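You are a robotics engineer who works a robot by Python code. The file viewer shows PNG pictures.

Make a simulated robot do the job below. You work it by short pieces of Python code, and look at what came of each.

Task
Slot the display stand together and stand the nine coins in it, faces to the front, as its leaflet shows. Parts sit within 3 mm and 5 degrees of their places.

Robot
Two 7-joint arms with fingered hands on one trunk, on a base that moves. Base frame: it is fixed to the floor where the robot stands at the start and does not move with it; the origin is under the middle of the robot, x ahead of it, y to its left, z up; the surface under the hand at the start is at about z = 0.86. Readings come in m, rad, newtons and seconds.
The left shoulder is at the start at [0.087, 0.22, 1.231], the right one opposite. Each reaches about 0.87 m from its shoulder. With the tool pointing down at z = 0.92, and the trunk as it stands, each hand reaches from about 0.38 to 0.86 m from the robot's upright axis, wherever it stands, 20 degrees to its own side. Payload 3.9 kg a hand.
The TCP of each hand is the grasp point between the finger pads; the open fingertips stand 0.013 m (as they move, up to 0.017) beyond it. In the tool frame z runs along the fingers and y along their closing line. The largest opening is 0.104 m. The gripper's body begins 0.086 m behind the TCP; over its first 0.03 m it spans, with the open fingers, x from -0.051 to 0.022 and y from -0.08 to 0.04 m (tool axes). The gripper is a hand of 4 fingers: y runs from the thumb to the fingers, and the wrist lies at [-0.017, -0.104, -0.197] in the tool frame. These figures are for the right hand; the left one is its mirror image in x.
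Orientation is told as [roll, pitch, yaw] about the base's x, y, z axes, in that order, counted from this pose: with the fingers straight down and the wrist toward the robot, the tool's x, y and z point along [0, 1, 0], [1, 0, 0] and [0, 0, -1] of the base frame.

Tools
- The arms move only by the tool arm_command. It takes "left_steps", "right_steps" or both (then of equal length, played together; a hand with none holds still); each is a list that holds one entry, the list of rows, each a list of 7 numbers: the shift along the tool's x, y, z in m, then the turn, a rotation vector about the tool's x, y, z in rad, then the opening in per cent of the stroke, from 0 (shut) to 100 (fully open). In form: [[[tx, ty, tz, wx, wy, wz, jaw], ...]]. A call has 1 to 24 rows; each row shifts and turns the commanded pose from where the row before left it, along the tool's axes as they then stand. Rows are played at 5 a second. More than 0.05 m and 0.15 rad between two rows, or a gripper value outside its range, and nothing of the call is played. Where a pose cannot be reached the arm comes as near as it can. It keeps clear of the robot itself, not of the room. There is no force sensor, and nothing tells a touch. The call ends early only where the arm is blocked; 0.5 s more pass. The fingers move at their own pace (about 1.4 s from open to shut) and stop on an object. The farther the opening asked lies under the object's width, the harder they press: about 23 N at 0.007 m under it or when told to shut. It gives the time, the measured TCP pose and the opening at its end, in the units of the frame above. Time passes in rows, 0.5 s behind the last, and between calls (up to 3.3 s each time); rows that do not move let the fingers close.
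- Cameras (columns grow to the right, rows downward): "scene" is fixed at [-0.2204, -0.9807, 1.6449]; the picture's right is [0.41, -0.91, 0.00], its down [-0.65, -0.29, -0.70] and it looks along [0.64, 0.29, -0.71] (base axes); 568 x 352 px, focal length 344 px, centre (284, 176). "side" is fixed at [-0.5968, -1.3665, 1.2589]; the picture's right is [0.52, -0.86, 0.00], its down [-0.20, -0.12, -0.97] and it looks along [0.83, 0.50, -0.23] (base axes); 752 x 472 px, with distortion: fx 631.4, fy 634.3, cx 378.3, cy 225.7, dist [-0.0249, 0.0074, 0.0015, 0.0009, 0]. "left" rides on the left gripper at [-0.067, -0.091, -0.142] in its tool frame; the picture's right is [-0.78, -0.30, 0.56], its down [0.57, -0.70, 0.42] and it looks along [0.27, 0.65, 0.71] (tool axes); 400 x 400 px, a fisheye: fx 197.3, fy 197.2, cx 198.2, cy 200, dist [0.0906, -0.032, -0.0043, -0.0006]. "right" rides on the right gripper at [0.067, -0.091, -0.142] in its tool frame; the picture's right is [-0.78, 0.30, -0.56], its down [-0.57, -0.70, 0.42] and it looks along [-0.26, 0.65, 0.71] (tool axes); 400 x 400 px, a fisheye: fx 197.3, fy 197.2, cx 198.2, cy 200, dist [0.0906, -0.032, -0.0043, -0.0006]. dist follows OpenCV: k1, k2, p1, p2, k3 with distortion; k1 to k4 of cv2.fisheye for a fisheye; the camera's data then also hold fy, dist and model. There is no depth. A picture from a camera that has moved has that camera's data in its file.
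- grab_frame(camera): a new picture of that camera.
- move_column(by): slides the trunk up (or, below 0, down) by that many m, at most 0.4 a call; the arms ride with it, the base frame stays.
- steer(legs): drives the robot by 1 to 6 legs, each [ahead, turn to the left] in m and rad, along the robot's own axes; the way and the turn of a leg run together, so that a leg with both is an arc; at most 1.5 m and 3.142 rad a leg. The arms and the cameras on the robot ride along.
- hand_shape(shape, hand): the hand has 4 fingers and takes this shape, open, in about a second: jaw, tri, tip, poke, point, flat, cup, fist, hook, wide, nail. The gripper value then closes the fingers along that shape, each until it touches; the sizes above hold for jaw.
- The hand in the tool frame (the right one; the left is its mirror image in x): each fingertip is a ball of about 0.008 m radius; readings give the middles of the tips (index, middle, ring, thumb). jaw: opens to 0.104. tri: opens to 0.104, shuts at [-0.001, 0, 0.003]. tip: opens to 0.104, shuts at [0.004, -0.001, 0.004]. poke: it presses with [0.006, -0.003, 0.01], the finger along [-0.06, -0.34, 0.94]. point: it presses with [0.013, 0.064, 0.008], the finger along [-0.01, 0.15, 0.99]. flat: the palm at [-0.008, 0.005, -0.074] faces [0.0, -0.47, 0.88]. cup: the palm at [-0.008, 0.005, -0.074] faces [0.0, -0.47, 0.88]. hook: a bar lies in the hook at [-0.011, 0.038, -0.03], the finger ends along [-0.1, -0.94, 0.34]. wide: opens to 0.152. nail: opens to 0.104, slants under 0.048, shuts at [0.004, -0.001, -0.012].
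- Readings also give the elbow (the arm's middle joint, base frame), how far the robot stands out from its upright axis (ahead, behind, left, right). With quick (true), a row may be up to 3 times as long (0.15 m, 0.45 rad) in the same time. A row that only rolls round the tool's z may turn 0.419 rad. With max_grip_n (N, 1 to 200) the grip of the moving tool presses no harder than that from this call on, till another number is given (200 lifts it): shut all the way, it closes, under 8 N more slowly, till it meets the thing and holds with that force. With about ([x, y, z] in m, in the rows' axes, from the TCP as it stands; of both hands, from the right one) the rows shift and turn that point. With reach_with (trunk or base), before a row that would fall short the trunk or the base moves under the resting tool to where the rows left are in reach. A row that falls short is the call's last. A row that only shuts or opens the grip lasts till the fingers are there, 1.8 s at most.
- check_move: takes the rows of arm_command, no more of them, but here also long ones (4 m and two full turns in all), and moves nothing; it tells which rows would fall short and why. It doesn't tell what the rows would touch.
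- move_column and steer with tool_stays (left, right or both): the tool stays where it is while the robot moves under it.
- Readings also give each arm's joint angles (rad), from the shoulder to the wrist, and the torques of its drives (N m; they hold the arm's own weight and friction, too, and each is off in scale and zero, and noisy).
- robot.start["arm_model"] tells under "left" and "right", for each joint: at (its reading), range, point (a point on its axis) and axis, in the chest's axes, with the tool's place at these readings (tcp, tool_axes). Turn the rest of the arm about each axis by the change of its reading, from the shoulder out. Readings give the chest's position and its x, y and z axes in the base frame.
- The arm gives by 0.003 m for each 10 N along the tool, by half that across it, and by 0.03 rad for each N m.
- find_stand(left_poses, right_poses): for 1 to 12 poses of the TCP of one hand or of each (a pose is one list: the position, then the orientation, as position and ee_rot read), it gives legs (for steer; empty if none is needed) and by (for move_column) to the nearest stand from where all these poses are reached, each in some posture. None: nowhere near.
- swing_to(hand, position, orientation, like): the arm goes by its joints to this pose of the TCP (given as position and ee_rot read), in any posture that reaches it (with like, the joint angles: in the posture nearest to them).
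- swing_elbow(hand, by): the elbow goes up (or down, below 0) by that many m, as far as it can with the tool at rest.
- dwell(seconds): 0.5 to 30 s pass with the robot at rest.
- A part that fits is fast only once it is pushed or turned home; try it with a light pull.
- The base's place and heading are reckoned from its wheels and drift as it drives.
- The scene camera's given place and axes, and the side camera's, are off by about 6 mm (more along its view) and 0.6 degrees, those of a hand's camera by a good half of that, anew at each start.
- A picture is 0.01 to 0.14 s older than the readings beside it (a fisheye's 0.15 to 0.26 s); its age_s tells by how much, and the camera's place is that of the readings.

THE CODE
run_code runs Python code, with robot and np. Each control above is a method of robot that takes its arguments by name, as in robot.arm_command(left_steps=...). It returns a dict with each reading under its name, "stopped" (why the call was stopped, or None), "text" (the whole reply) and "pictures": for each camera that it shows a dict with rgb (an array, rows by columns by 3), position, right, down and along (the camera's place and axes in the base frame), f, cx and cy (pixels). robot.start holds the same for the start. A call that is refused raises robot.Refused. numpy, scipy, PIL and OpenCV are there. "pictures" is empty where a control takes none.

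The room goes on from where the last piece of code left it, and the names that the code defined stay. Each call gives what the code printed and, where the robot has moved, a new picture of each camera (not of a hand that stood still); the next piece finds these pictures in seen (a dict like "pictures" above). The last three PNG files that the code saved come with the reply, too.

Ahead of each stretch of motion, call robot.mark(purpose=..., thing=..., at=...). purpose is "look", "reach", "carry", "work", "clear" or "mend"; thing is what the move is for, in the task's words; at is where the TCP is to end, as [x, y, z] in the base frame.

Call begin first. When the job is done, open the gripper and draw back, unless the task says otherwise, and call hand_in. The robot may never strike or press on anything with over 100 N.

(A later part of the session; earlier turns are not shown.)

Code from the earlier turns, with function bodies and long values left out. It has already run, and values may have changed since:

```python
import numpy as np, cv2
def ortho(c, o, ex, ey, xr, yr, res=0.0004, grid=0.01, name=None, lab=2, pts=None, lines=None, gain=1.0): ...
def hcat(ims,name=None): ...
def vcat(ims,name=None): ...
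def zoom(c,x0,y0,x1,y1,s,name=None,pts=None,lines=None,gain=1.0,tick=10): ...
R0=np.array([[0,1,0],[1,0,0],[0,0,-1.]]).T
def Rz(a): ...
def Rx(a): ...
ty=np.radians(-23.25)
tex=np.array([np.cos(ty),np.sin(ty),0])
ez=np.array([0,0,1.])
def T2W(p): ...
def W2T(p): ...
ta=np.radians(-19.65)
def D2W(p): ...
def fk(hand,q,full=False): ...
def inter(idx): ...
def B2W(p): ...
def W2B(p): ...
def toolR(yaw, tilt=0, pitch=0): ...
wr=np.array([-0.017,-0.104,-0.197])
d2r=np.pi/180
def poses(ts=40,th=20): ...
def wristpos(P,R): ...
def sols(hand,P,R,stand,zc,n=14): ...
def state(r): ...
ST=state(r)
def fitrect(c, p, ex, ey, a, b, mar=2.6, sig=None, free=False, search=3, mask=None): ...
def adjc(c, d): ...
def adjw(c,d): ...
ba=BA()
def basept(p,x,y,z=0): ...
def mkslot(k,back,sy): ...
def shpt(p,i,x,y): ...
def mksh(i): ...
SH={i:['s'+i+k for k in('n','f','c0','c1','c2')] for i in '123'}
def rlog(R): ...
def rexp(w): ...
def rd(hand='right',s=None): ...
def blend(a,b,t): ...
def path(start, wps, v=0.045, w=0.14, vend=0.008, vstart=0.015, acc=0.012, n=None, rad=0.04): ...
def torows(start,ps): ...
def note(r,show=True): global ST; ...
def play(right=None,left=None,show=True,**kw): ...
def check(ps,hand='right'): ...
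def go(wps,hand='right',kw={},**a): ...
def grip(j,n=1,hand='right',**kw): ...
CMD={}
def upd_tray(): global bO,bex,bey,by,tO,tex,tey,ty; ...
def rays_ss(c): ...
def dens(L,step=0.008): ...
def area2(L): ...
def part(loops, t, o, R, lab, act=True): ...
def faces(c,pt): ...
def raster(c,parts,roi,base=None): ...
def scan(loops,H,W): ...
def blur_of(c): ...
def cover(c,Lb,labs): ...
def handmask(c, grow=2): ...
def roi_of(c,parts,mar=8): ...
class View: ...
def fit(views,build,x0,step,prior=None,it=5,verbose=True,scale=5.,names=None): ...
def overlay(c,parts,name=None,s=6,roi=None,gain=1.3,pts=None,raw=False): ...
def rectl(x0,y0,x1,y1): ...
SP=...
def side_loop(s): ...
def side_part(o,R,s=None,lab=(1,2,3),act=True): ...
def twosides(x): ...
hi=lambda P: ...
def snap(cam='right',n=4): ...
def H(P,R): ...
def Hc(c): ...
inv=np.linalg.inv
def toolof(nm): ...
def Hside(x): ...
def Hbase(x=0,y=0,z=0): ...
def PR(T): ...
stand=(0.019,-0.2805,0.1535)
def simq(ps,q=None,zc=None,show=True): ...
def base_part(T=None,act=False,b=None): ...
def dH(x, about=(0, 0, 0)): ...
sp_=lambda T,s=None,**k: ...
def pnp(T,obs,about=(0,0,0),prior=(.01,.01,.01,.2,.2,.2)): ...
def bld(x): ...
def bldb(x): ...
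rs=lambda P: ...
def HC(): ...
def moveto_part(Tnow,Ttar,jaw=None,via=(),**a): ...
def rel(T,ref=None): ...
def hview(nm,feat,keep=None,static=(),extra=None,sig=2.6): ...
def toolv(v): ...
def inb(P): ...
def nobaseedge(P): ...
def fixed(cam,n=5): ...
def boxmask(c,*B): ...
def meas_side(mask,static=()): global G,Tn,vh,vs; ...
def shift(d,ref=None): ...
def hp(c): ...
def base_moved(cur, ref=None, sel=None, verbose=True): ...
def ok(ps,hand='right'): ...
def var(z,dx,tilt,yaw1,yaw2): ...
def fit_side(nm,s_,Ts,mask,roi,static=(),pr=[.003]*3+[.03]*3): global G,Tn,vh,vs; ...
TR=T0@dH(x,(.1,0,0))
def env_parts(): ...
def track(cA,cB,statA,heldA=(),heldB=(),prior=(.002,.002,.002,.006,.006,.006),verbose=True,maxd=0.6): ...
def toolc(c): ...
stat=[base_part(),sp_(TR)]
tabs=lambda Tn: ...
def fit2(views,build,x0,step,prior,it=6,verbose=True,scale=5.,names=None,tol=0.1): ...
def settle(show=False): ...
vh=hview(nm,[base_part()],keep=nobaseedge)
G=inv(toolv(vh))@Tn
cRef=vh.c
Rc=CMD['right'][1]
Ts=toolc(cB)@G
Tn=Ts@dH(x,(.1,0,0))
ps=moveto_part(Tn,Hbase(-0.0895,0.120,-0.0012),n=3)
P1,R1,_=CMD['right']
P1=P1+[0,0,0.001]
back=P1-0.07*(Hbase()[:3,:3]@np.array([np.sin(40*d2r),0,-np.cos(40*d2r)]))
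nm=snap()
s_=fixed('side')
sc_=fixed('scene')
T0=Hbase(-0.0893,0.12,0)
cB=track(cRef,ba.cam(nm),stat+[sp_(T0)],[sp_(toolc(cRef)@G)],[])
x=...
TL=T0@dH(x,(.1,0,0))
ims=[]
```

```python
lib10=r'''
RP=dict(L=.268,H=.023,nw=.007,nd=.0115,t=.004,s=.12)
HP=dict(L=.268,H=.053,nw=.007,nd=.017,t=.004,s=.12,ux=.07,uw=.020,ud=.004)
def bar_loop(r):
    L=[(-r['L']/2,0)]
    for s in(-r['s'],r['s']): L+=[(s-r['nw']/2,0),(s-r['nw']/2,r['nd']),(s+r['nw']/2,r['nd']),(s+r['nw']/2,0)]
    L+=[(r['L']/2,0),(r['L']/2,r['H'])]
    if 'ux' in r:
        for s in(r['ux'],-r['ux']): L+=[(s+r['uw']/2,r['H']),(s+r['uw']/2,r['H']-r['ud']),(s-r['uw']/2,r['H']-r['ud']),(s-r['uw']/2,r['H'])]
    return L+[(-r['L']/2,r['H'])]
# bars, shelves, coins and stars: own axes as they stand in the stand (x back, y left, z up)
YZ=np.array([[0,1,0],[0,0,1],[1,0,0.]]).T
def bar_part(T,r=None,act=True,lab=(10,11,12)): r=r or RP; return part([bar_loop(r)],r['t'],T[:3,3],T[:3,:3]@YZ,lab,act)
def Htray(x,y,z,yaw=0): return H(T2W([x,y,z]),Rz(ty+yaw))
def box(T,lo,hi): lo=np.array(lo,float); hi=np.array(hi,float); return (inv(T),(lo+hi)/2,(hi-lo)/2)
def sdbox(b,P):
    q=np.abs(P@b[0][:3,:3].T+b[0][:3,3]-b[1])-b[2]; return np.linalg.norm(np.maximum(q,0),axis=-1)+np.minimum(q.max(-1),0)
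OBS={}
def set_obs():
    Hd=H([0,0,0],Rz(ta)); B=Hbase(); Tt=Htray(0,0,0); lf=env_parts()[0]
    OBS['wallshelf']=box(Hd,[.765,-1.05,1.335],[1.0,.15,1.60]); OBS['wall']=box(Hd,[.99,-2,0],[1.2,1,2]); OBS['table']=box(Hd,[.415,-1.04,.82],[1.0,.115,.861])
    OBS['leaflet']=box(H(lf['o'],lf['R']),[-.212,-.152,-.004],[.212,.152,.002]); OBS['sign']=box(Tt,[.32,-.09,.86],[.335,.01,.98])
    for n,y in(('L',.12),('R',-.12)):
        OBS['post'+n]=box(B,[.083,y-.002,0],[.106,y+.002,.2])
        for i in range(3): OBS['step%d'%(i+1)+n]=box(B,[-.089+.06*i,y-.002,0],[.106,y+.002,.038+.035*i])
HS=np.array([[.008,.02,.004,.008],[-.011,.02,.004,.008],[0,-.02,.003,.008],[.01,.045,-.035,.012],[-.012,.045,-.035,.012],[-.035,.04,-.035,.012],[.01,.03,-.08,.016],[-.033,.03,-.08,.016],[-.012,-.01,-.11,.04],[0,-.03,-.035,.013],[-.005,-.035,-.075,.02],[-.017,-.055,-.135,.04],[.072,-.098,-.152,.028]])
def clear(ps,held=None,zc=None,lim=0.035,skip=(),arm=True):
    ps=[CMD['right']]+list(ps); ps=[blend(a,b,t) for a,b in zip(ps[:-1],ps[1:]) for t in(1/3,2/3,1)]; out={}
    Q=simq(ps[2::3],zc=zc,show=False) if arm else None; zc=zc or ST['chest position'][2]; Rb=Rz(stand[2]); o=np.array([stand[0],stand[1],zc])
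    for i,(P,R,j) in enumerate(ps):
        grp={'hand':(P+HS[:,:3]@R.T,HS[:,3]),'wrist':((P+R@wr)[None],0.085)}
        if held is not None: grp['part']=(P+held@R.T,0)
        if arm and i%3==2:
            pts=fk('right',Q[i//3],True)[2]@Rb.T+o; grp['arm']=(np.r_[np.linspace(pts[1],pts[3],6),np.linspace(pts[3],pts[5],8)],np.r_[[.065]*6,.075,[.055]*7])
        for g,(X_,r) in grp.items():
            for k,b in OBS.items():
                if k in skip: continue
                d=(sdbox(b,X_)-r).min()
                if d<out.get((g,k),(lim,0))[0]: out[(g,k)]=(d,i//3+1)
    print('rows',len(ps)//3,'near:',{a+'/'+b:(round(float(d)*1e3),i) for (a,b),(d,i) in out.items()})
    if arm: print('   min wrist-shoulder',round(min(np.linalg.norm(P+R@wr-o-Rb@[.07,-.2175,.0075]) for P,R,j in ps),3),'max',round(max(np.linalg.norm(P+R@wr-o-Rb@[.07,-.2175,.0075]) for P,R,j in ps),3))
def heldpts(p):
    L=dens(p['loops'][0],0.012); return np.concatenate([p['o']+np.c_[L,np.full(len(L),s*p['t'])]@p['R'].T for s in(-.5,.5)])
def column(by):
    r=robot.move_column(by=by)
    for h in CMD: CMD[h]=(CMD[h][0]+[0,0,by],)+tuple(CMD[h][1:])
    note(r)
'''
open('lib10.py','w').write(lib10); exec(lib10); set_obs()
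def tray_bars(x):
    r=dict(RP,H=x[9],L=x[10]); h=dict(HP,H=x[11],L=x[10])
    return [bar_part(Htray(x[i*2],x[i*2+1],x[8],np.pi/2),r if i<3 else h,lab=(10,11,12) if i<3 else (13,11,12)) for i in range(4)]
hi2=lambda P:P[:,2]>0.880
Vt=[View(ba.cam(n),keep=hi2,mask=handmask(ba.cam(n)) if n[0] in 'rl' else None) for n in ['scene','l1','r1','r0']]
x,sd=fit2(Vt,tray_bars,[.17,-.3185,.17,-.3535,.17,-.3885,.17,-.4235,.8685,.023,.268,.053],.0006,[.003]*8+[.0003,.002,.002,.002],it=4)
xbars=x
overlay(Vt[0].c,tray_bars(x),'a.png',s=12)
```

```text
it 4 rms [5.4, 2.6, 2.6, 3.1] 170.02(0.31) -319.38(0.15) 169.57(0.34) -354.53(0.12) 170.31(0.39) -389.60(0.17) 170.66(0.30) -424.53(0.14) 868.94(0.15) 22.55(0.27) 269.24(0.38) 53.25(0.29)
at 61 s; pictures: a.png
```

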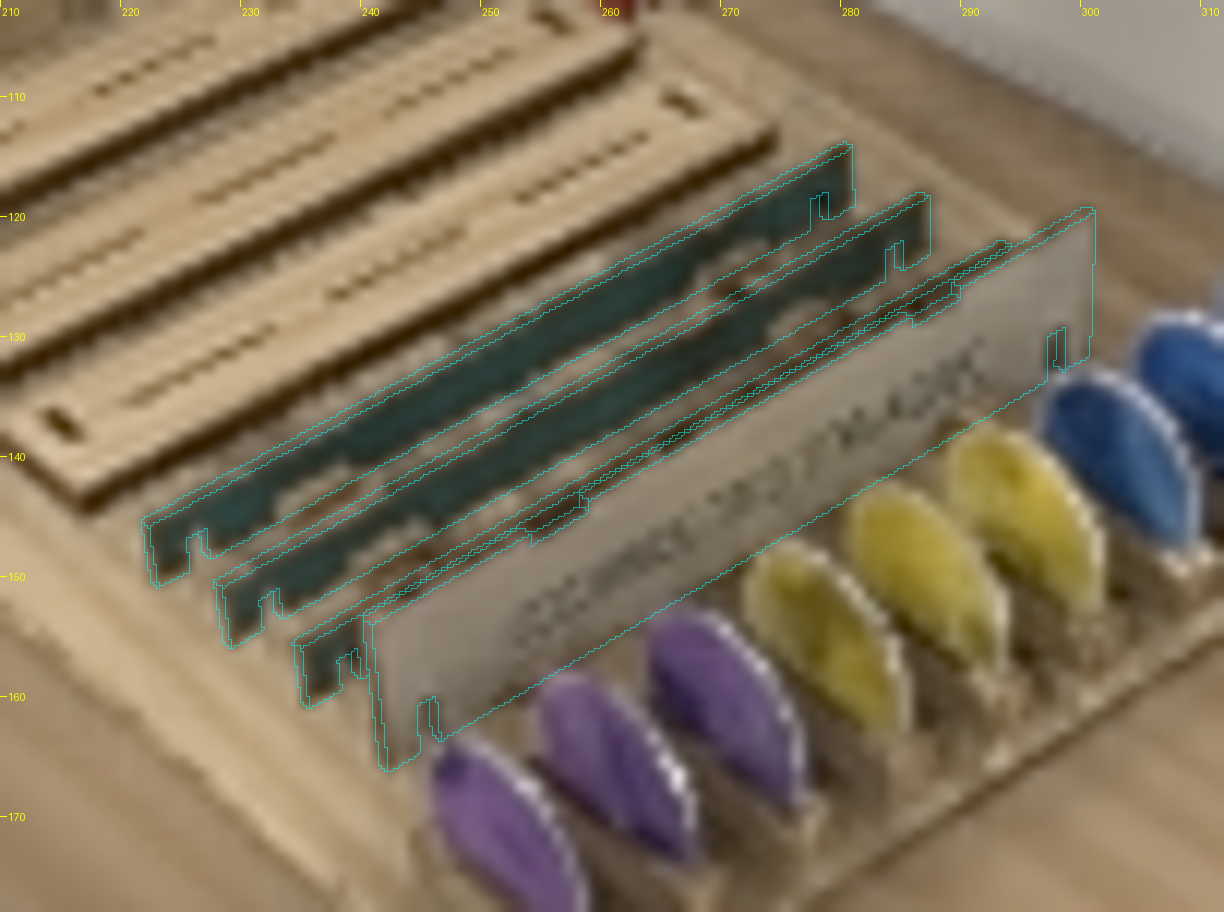

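```python
RP.update(H=.023,L=.269); HP.update(L=.269)
TRI=[Htray(xbars[2*i],xbars[2*i+1],0.8688,np.pi/2) for i in range(4)]
OBS['header']=box(TRI[3],[-.002,-.135,0],[.002,.135,.053]); OBS['coins']=box(Htray(0,0,0),[.015,-.527,.86],[.32,-.458,.94])
def graspR(T,rx=-0.035,rz=-0.036): return T[:3,:3]@R0@Rx(rx)@Rz(rz)
Rg=graspR(TRI[0]); Pg=(TRI[0]@[0.0005,0.001,0.0175,1])[:3]; pre=Pg+[0,0,0.05]
robot.mark(purpose='reach',thing='first riser',at=list(pre))
column(0.13)
P1,R1,_=CMD['right']
wps=[(np.array([0.45,-0.62,1.10]),toolR(75*d2r,22*d2r),20,None,0.08),(pre+[-0.015,-0.008,0.05],Rg,18,None,0.06),(pre,Rg,18)]
ps=path(CMD['right'],wps); clear(ps); t=ok(ps); print(t)
```

```text
right t 63.2 pos [ 0.3347 -0.736   1.1402] rpy [-0.676, -0.025, 1.588] w 0.0248 | off mm [ 0.5 -0.  -0.2] mrad [ 0.5 -0.2 -1.4]
   q [-0.834, 0.555, 1.166, 2.243, 2.03, -1.616, -1.925] elbow [-0.0635, -0.6671, 1.2042] chest 1.3494 tau [-5.86, 7.85, 9.51, 2.86, 0.19, 0.39, 0.18]
   tips [[0.0091, 0.0203, 0.0041], [-0.0107, 0.0199, 0.0038], [-0.0294, -0.0069, -0.054], [0.0004, -0.0205, 0.0038]]
rows 13 near: {}
   min wrist-shoulder 0.338 max 0.553
every row is in reach
at 63 s; pictures: scene, right, left, side
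```

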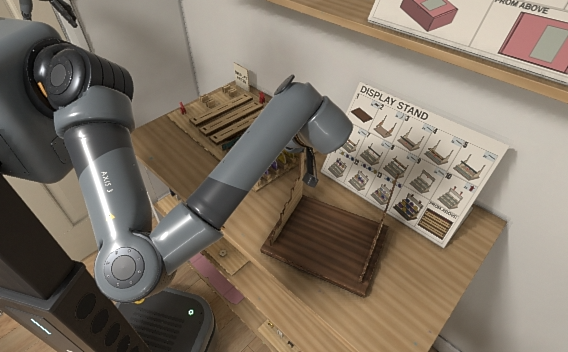

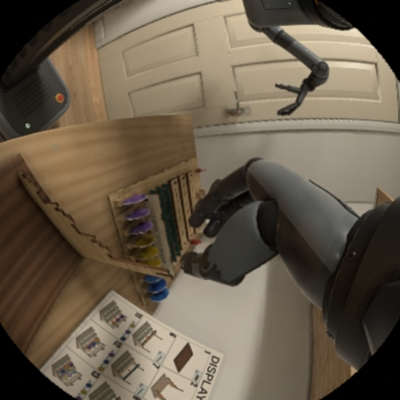

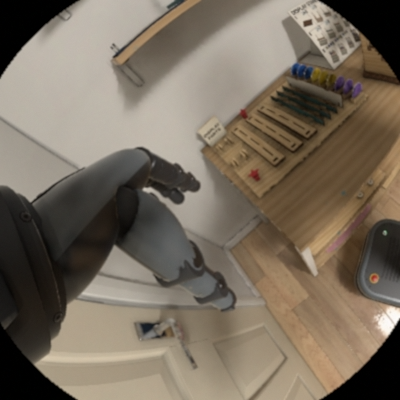

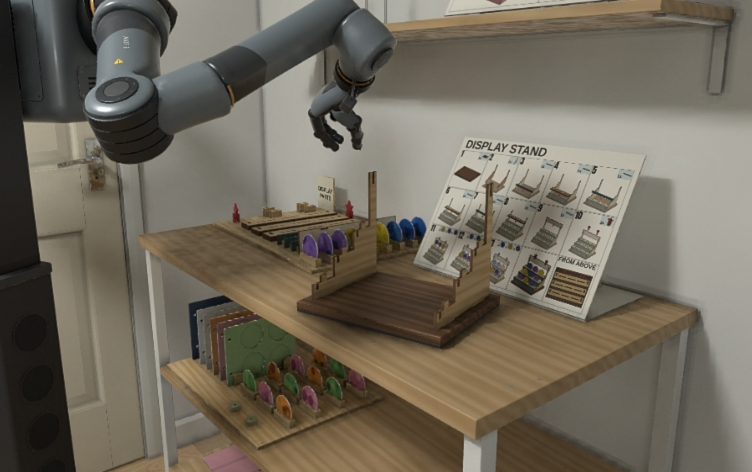

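```python
s_=fixed('side',6); zoom(s_,290,60,400,170,10,'b.png',gain=1.6)
play(right=ps); settle()
nm=snap(); ba.rect(nm,SH['1']+SH['2']+SH['3'],search=3,maxang=1.15); ba.solve(); ba.show('right','n_'+nm,'base','shz'); upd_tray()
s_=fixed('side',8); sc_=fixed('scene',8); IR={'side':s_['rgb'],'scene':sc_['rgb']}
def two(x): return [sp_(Hbase(-0.0893,0.12,0)@dH([x[0],x[1],x[8],x[2],0,x[3]],(.1,0,0))),sp_(Hbase(-0.0893,-0.12,0)@dH([x[4],x[5],x[9],x[6],0,x[7]],(.1,0,0)))]
x,sd=fit2([View(s_,[base_part()]),View(sc_,[base_part()])],two,np.zeros(10),[.0004,.0004,.003,.003]*2+[.0004]*2,[.002,.002,.05,.02]*2+[.0004]*2)
overlay(s_,two(x)+[base_part()],'c.png',s=6)
overlay(ba.cam(nm),tray_bars(xbars),'a.png',s=4,roi=(0,60,340,400))
```

```text
right t 66.3 pos [ 0.6407 -0.4672  0.9362] rpy [-0.003, -0.027, 1.204] w 0.0196 | off mm [-1.4 -0.3 -0.1] mrad [-8.1  1.3  5.2]
   q [0.367, 0.796, -0.368, 1.499, 1.354, -1.115, -0.852] elbow [0.2753, -0.6603, 1.1681] chest 1.3517 tau [17.28, 9.26, 10.03, 4.44, -0.39, 0.56, 0.2]
   tips [[0.0088, 0.0191, 0.0043], [-0.0115, 0.0175, 0.0027], [-0.0294, -0.0069, -0.054], [0.0001, -0.0184, 0.0039]]
r21 s1n(1.1,2.0) s1f:x s1c0(0.7,1.5) s1c1:x s1c2:x s2n(1.0,1.6) s2f:x s2c0(1.3,1.7) s2c1:x s2c2:x s3n(0.9,1.9) s3f:x s3c0(0.8,1.5) s3c1:x s3c2:x
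chi 0.43 {'scene': 0.46, 'side': 0.37, 'r0': 0.67, 'l0': 0.39, 'r1': 0.46, 'l1': 0.39, 'r2': 0.27, 'l2': 0.41, 'r3': 0.22, 'r5': 0.21, 'r11': 0.35, 'r13': 0.26, 'r21': 0.48}
right [-0.7 -1.3 -3.6  3.1 -1.1 -3.2] +- [1.  0.9 1.1 1.5 1.6 1.4]
n_r21 [-0.4  0.4 -0.3 -0.5 -1.1 -1. ] +- [0.5 0.4 0.5 1.5 1.7 1.7]
base [ 316.2 -854.9  878.9  -53. ] +- [1.  0.9 1.2 2. ]
shz [881.3] +- [1.2]
it 6 rms [4.0, 5.2] 0.06(0.33) 0.27(0.23) 6.00(2.34) 3.08(2.11) -0.13(0.27) 0.20(0.18) 4.43(1.53) 5.17(1.58) 0.16(0.19) 0.20(0.15)
at 67 s; pictures: scene, right, side, b.png, c.png, a.png
```

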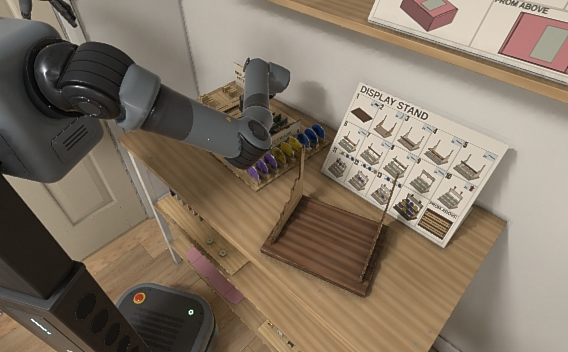

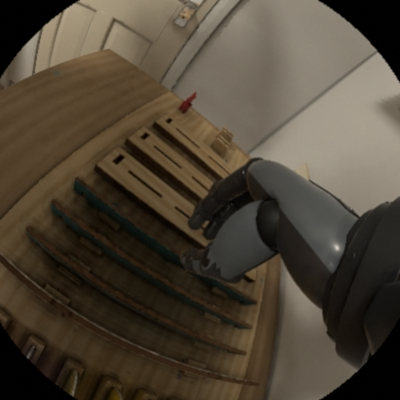

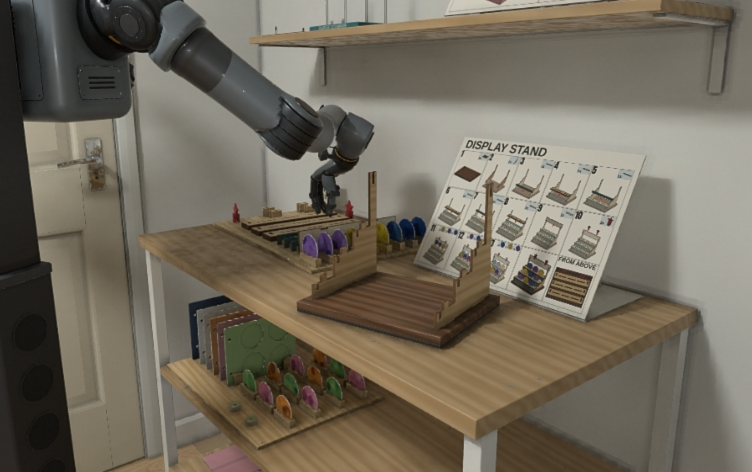

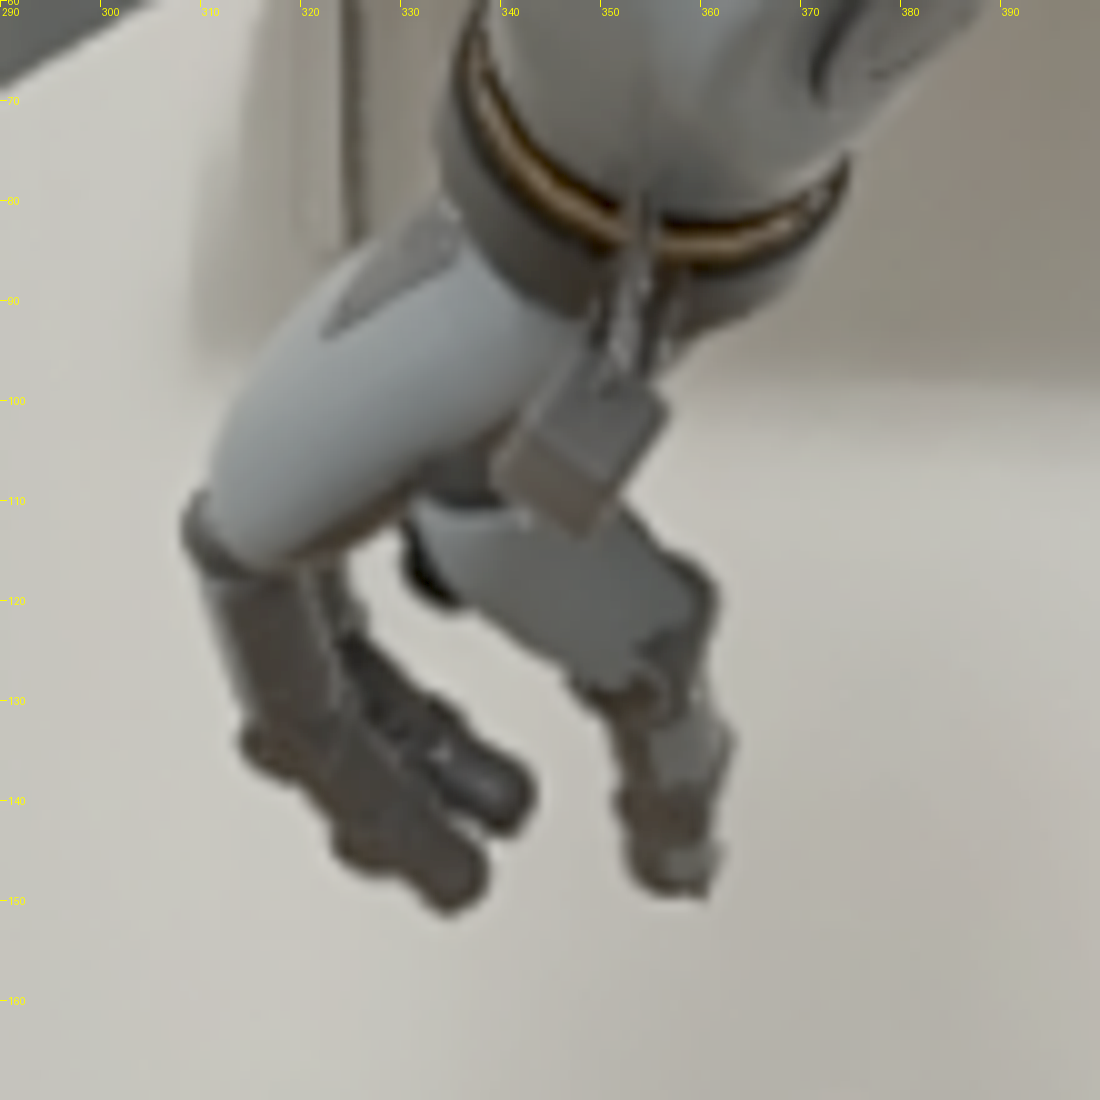

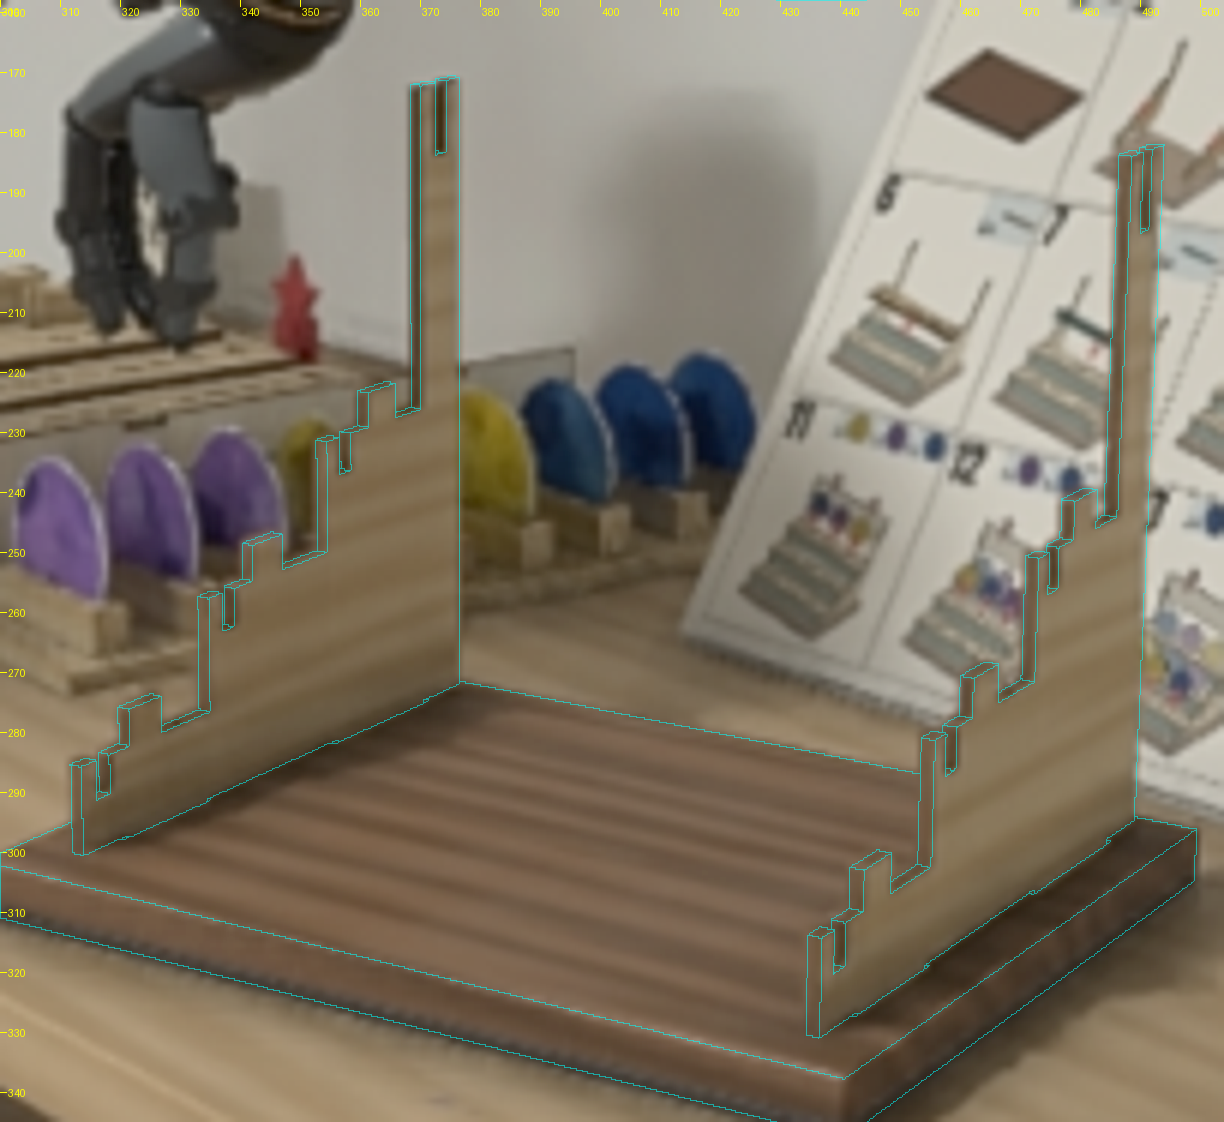

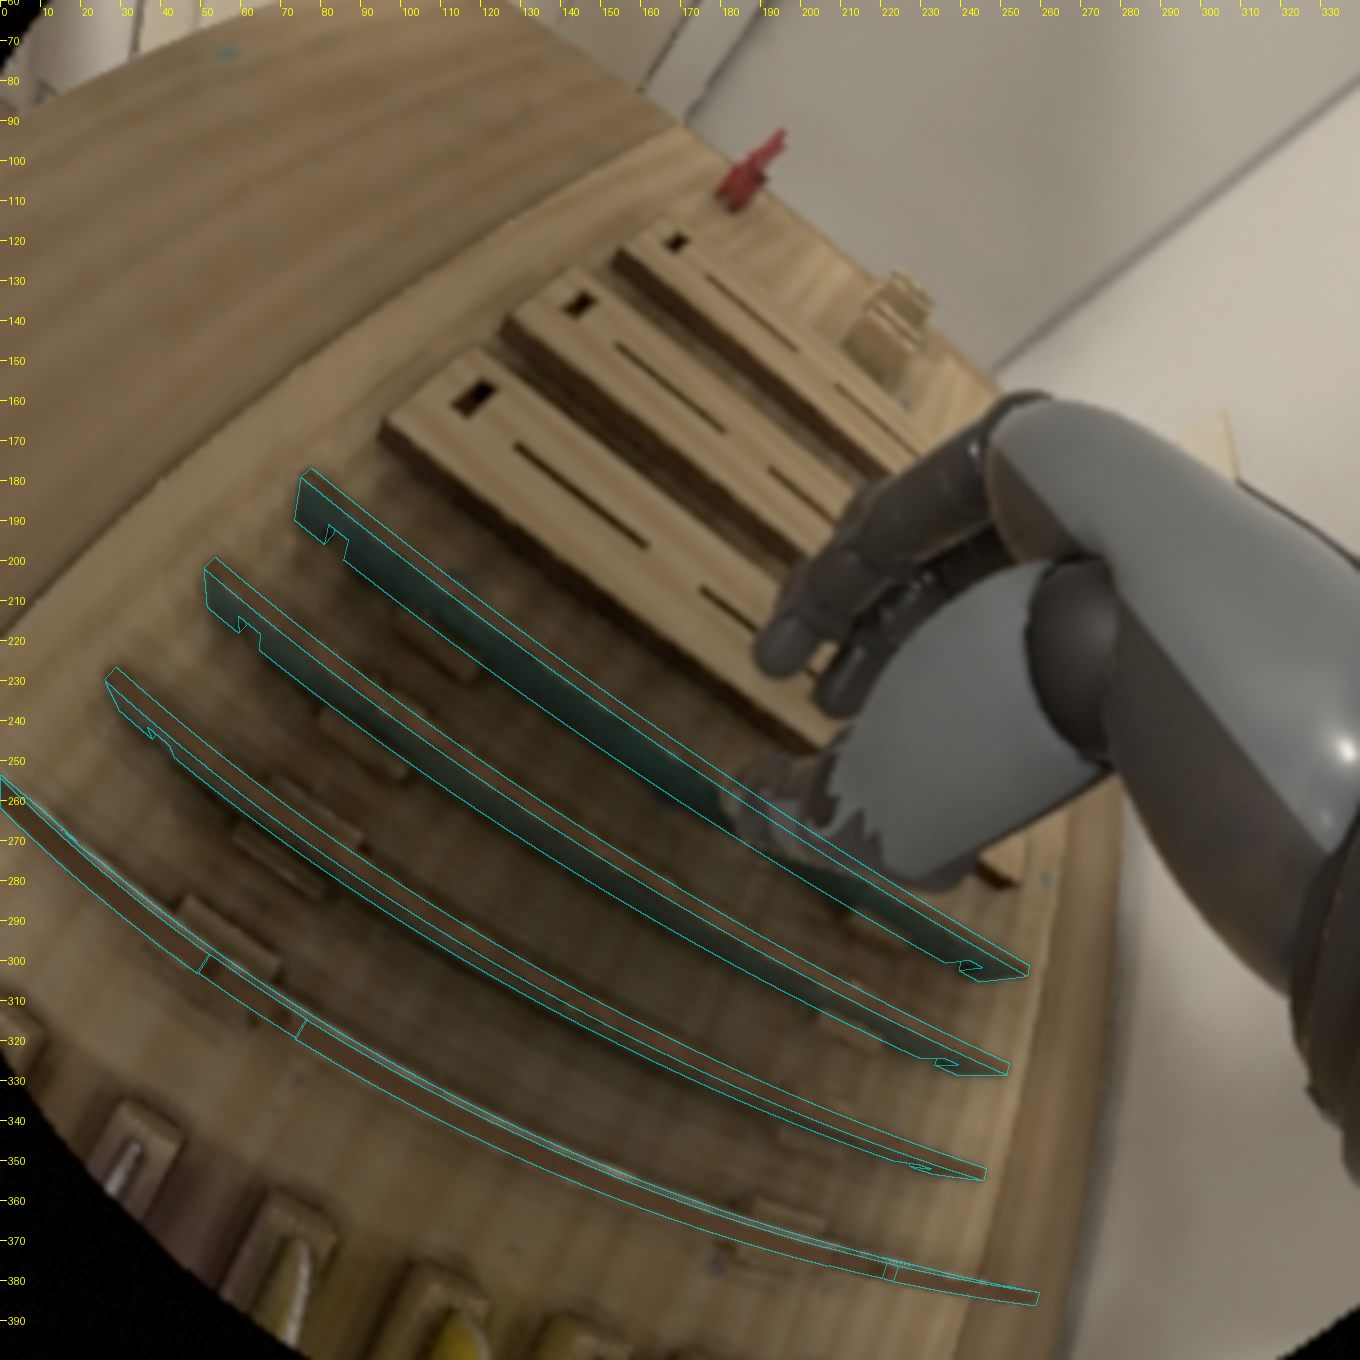

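```python
TL,TR=[Hbase(-0.0893,s*0.12,0)@dH([x[i],x[i+1],0,0,0,x[i+3]*.7],(.1,0,0)) for s,i in((1,0),(-1,4))]
set_obs(); nR=nm
def tray_bars(x):
    r=dict(RP,H=x[9],L=x[10],nw=x[12],nd=x[13],t=x[14]); h=dict(HP,H=x[11],L=x[10],t=x[14])
    return [bar_part(Htray(x[i*2],x[i*2+1],x[8],np.pi/2+x[15+i]),r if i<3 else h,lab=(10,11,12) if i<3 else (13,11,12)) for i in range(4)]
def norack(P):
    q=W2T(P); return ~((q[:,2]<0.881)&(np.abs(np.abs(q[:,0]-0.17)-0.08)<0.02))
c=ba.cam(nm); hm=handmask(c,3)|boxmask(c,(176,245,215,280))
Vt=[View(c,keep=norack,mask=hm,w=1.6),View(ba.cam('scene'),keep=norack),View(ba.cam('l1'),keep=norack)]
x,sd=fit2(Vt,tray_bars,np.r_[xbars[:8],.868,.023,.269,.053,.007,.0115,.004,0,0,0,0],[.0006]*15+[.004]*4,[.003]*8+[.002]*7+[.01]*4,it=4)
xbars=x
overlay(c,tray_bars(x),'a.png',s=8,roi=(20,165,200,290),gain=1.8)
```

```text
it 4 rms [3.1, 5.7, 3.1] 170.10(0.17) -319.20(0.09) 169.99(0.18) -354.36(0.07) 170.06(0.24) -389.37(0.07) 170.86(0.21) -424.57(0.03) 867.91(0.16) 23.00(0.19) 270.53(0.27) 53.26(0.25) 7.55(0.40) 10.11(0.38) 4.51(0.05) -1.38(0.82) -1.73(0.74) -0.86(0.91) -2.23(0.35)
at 67 s; pictures: a.png
```

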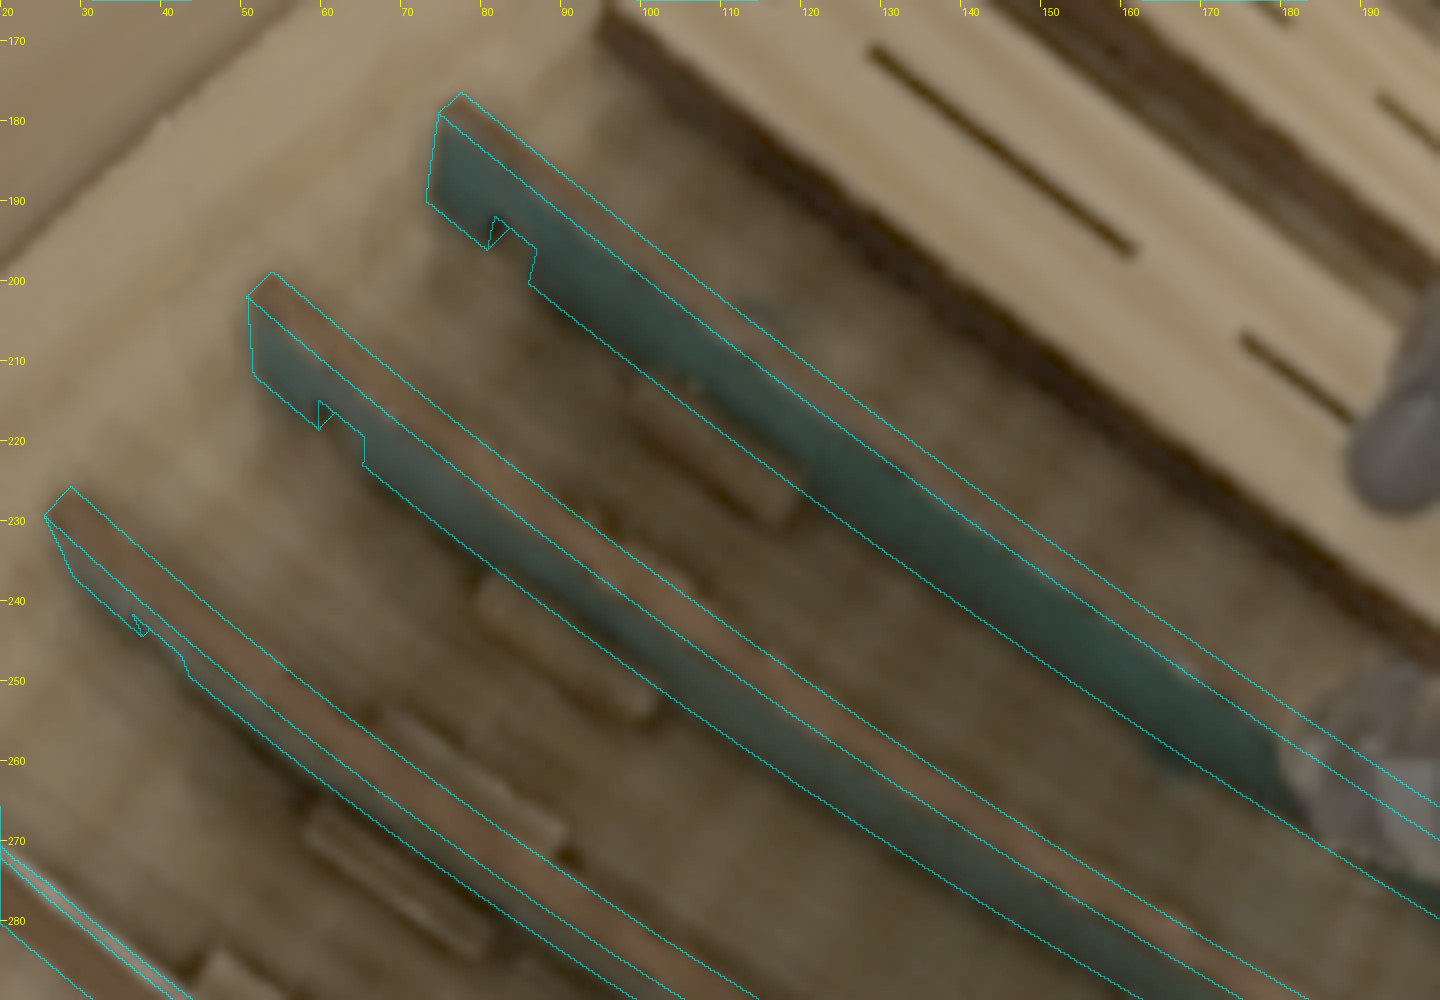

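```python
RP.update(L=.270,H=.023,nw=.007,nd=.011,t=.0041); HP.update(L=.270,t=.0041,nw=.007)
TRI=[Htray(xbars[2*i],xbars[2*i+1],0.868,np.pi/2+xbars[15+i]) for i in range(4)]
OBS['header']=box(TRI[3],[-.002,-.135,0],[.002,.135,.053]); OBS['coins']=box(Htray(0,0,0),[.015,-.527,.86],[.32,-.458,.94])
def offs(nm=None):
    # where the tool really is, against the commanded pose
    a=rd()[0]-CMD['right'][0]
    return a if nm is None else (a+toolof(nm)[:3,3]-CMD['right'][0])/2
Rg=graspR(TRI[0]); Pg=(TRI[0]@[0.0003,0.001,0.0175,1])[:3]; o=offs(nm); print(o*1e3)
robot.mark(purpose='reach',thing='first riser',at=list(Pg))
go([(Pg-o,Rg,16,0.018)],vend=0.005)
Tt=H(*rd()); print('tcp in riser',(inv(TRI[0])@Tt)[:3,3]*1e3)
G=inv(H(Pg,Rg))@TRI[0]
def carry_bar(Ttar,G,zlift=0.035,ztop=1.13):
    P0,R0_,_=CMD['right']; Ph,Rh=PR(Ttar@inv(G)); mid=lambda t:blend((P0,R0_,0),(Ph,Rh,0),t)[1]
    return [(P0+[0,0,zlift+0.03],R0_,0,0.025,0.03),(np.array([0.565,-0.53,1.04]),mid(0.2),0,None,0.06),(np.array([0.48,-0.66,ztop]),mid(0.55),0,None,0.07),(np.array([min(Ph[0]+0.03,0.36),-0.80,ztop]),mid(0.95),0,None,0.07),(Ph+[0,0,0.04],Rh,0,None,0.04),(Ph,Rh,0,0.025)]
NX=-0.0893+SP['nx']
wps=carry_bar(Hbase(NX,0,0.045),G); ps=path(CMD['right'][:2]+(0,),wps,vstart=0.008)
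clear(ps,heldpts(bar_part(G))); print(ok(ps))
```

```text
[-1.2595  0.3538 -0.3366]
right t 68.0 pos [ 0.6432 -0.4656  0.8844] rpy [-0.003, -0.027, 1.204] w 0.0175 | off mm [-0.9  1.4 -1.4] mrad [-8.1  1.3  6.5]
   q [0.389, 0.717, -0.408, 1.34, 1.347, -1.052, -0.963] elbow [0.2782, -0.6381, 1.1554] chest 1.3517 tau [18.34, 8.14, 8.79, 4.59, -0.35, 0.49, 0.17]
   tips [[0.0078, 0.0173, 0.0044], [-0.0112, 0.0159, 0.0031], [-0.0294, -0.0069, -0.054], [0.0008, -0.0172, 0.0023]]
tcp in riser [ 1.3772  1.073  16.4   ]
rows 21 near: {'hand/table': (18, 1), 'part/table': (12, 1), 'wrist/wallshelf': (34, 7), 'part/postL': (33, 12), 'part/step1L': (7, 21), 'part/step1R': (7, 21)}
   min wrist-shoulder 0.329 max 0.576
every row is in reach
at 68 s; pictures: scene, right, side
```

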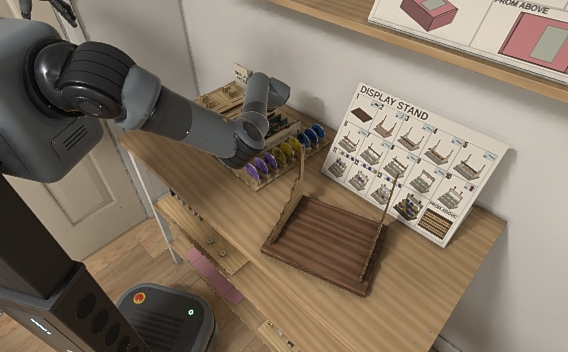

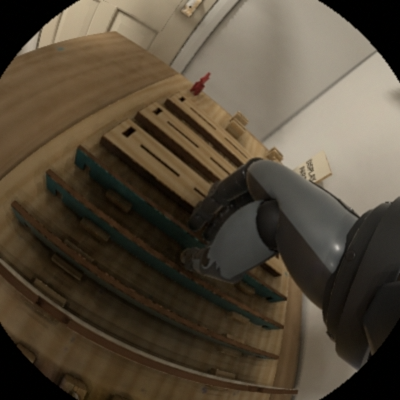

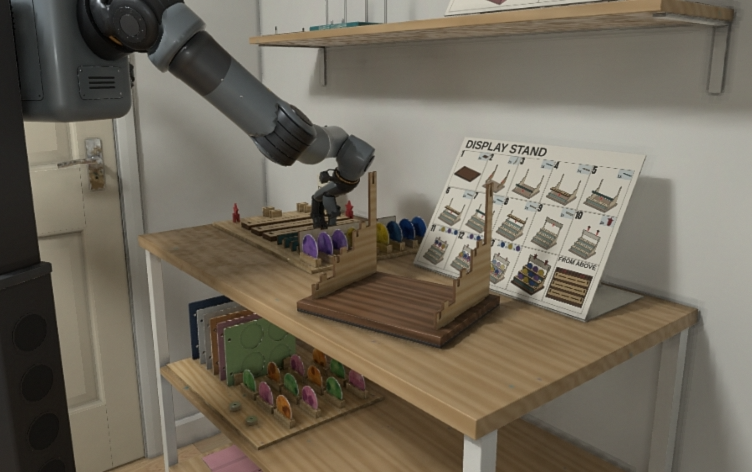

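```python
grip(0)
robot.mark(purpose='carry',thing='first riser',at=list(ps[-1][0]))
play(right=ps); settle()
nm=snap(); s_=fixed('side'); sc_=fixed('scene'); Ts=toolof(nm)@G; print(rel(Ts))
STAT=[base_part(),sp_(TL),sp_(TR)]
overlay(ba.cam(nm),STAT+[bar_part(Ts)],'a.png',s=4,roi=(0,60,360,400),gain=1.6)
overlay(s_,STAT+[bar_part(Ts)],'b.png',s=7,roi=(295,230,480,345))
```

```text
right t 69.5 pos [ 0.6419 -0.4669  0.8843] rpy [-0.004, -0.027, 1.202] w 0.0004 | off mm [-2.2  0.1 -1.5] mrad [-8.4  0.3  4.5]
   q [0.387, 0.719, -0.408, 1.342, 1.346, -1.052, -0.963] elbow [0.2808, -0.642, 1.157] chest 1.3517 tau [19.35, 7.87, 9.05, 4.93, -0.04, 0.64, 0.18]
   tips [[0.0078, 0.0068, 0.0038], [-0.0109, 0.0068, 0.0026], [-0.03, -0.0074, -0.06], [-0.0001, -0.0083, 0.0023]]
right t 74.2 pos [ 0.237  -0.8488  0.9414] rpy [-0.001, -0.034, -0.011] w 0.0005 | off mm [-0.1  0.9 -0. ] mrad [0.3 1.  6. ]
   q [-0.801, 0.194, 0.937, 2.021, 1.229, -1.168, -0.801] elbow [-0.0781, -0.5751, 1.1508] chest 1.3518 tau [-8.3, 7.96, 8.68, 4.99, -0.38, 0.54, 0.2]
   tips [[0.0078, 0.0068, 0.0038], [-0.0109, 0.0068, 0.0026], [-0.0297, -0.0045, -0.0649], [-0.0001, -0.0083, 0.0023]]
[-79.54   1.59  47.34   0.24   1.23   4.18]
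at 75 s; pictures: scene, right, side, a.png, b.png
```

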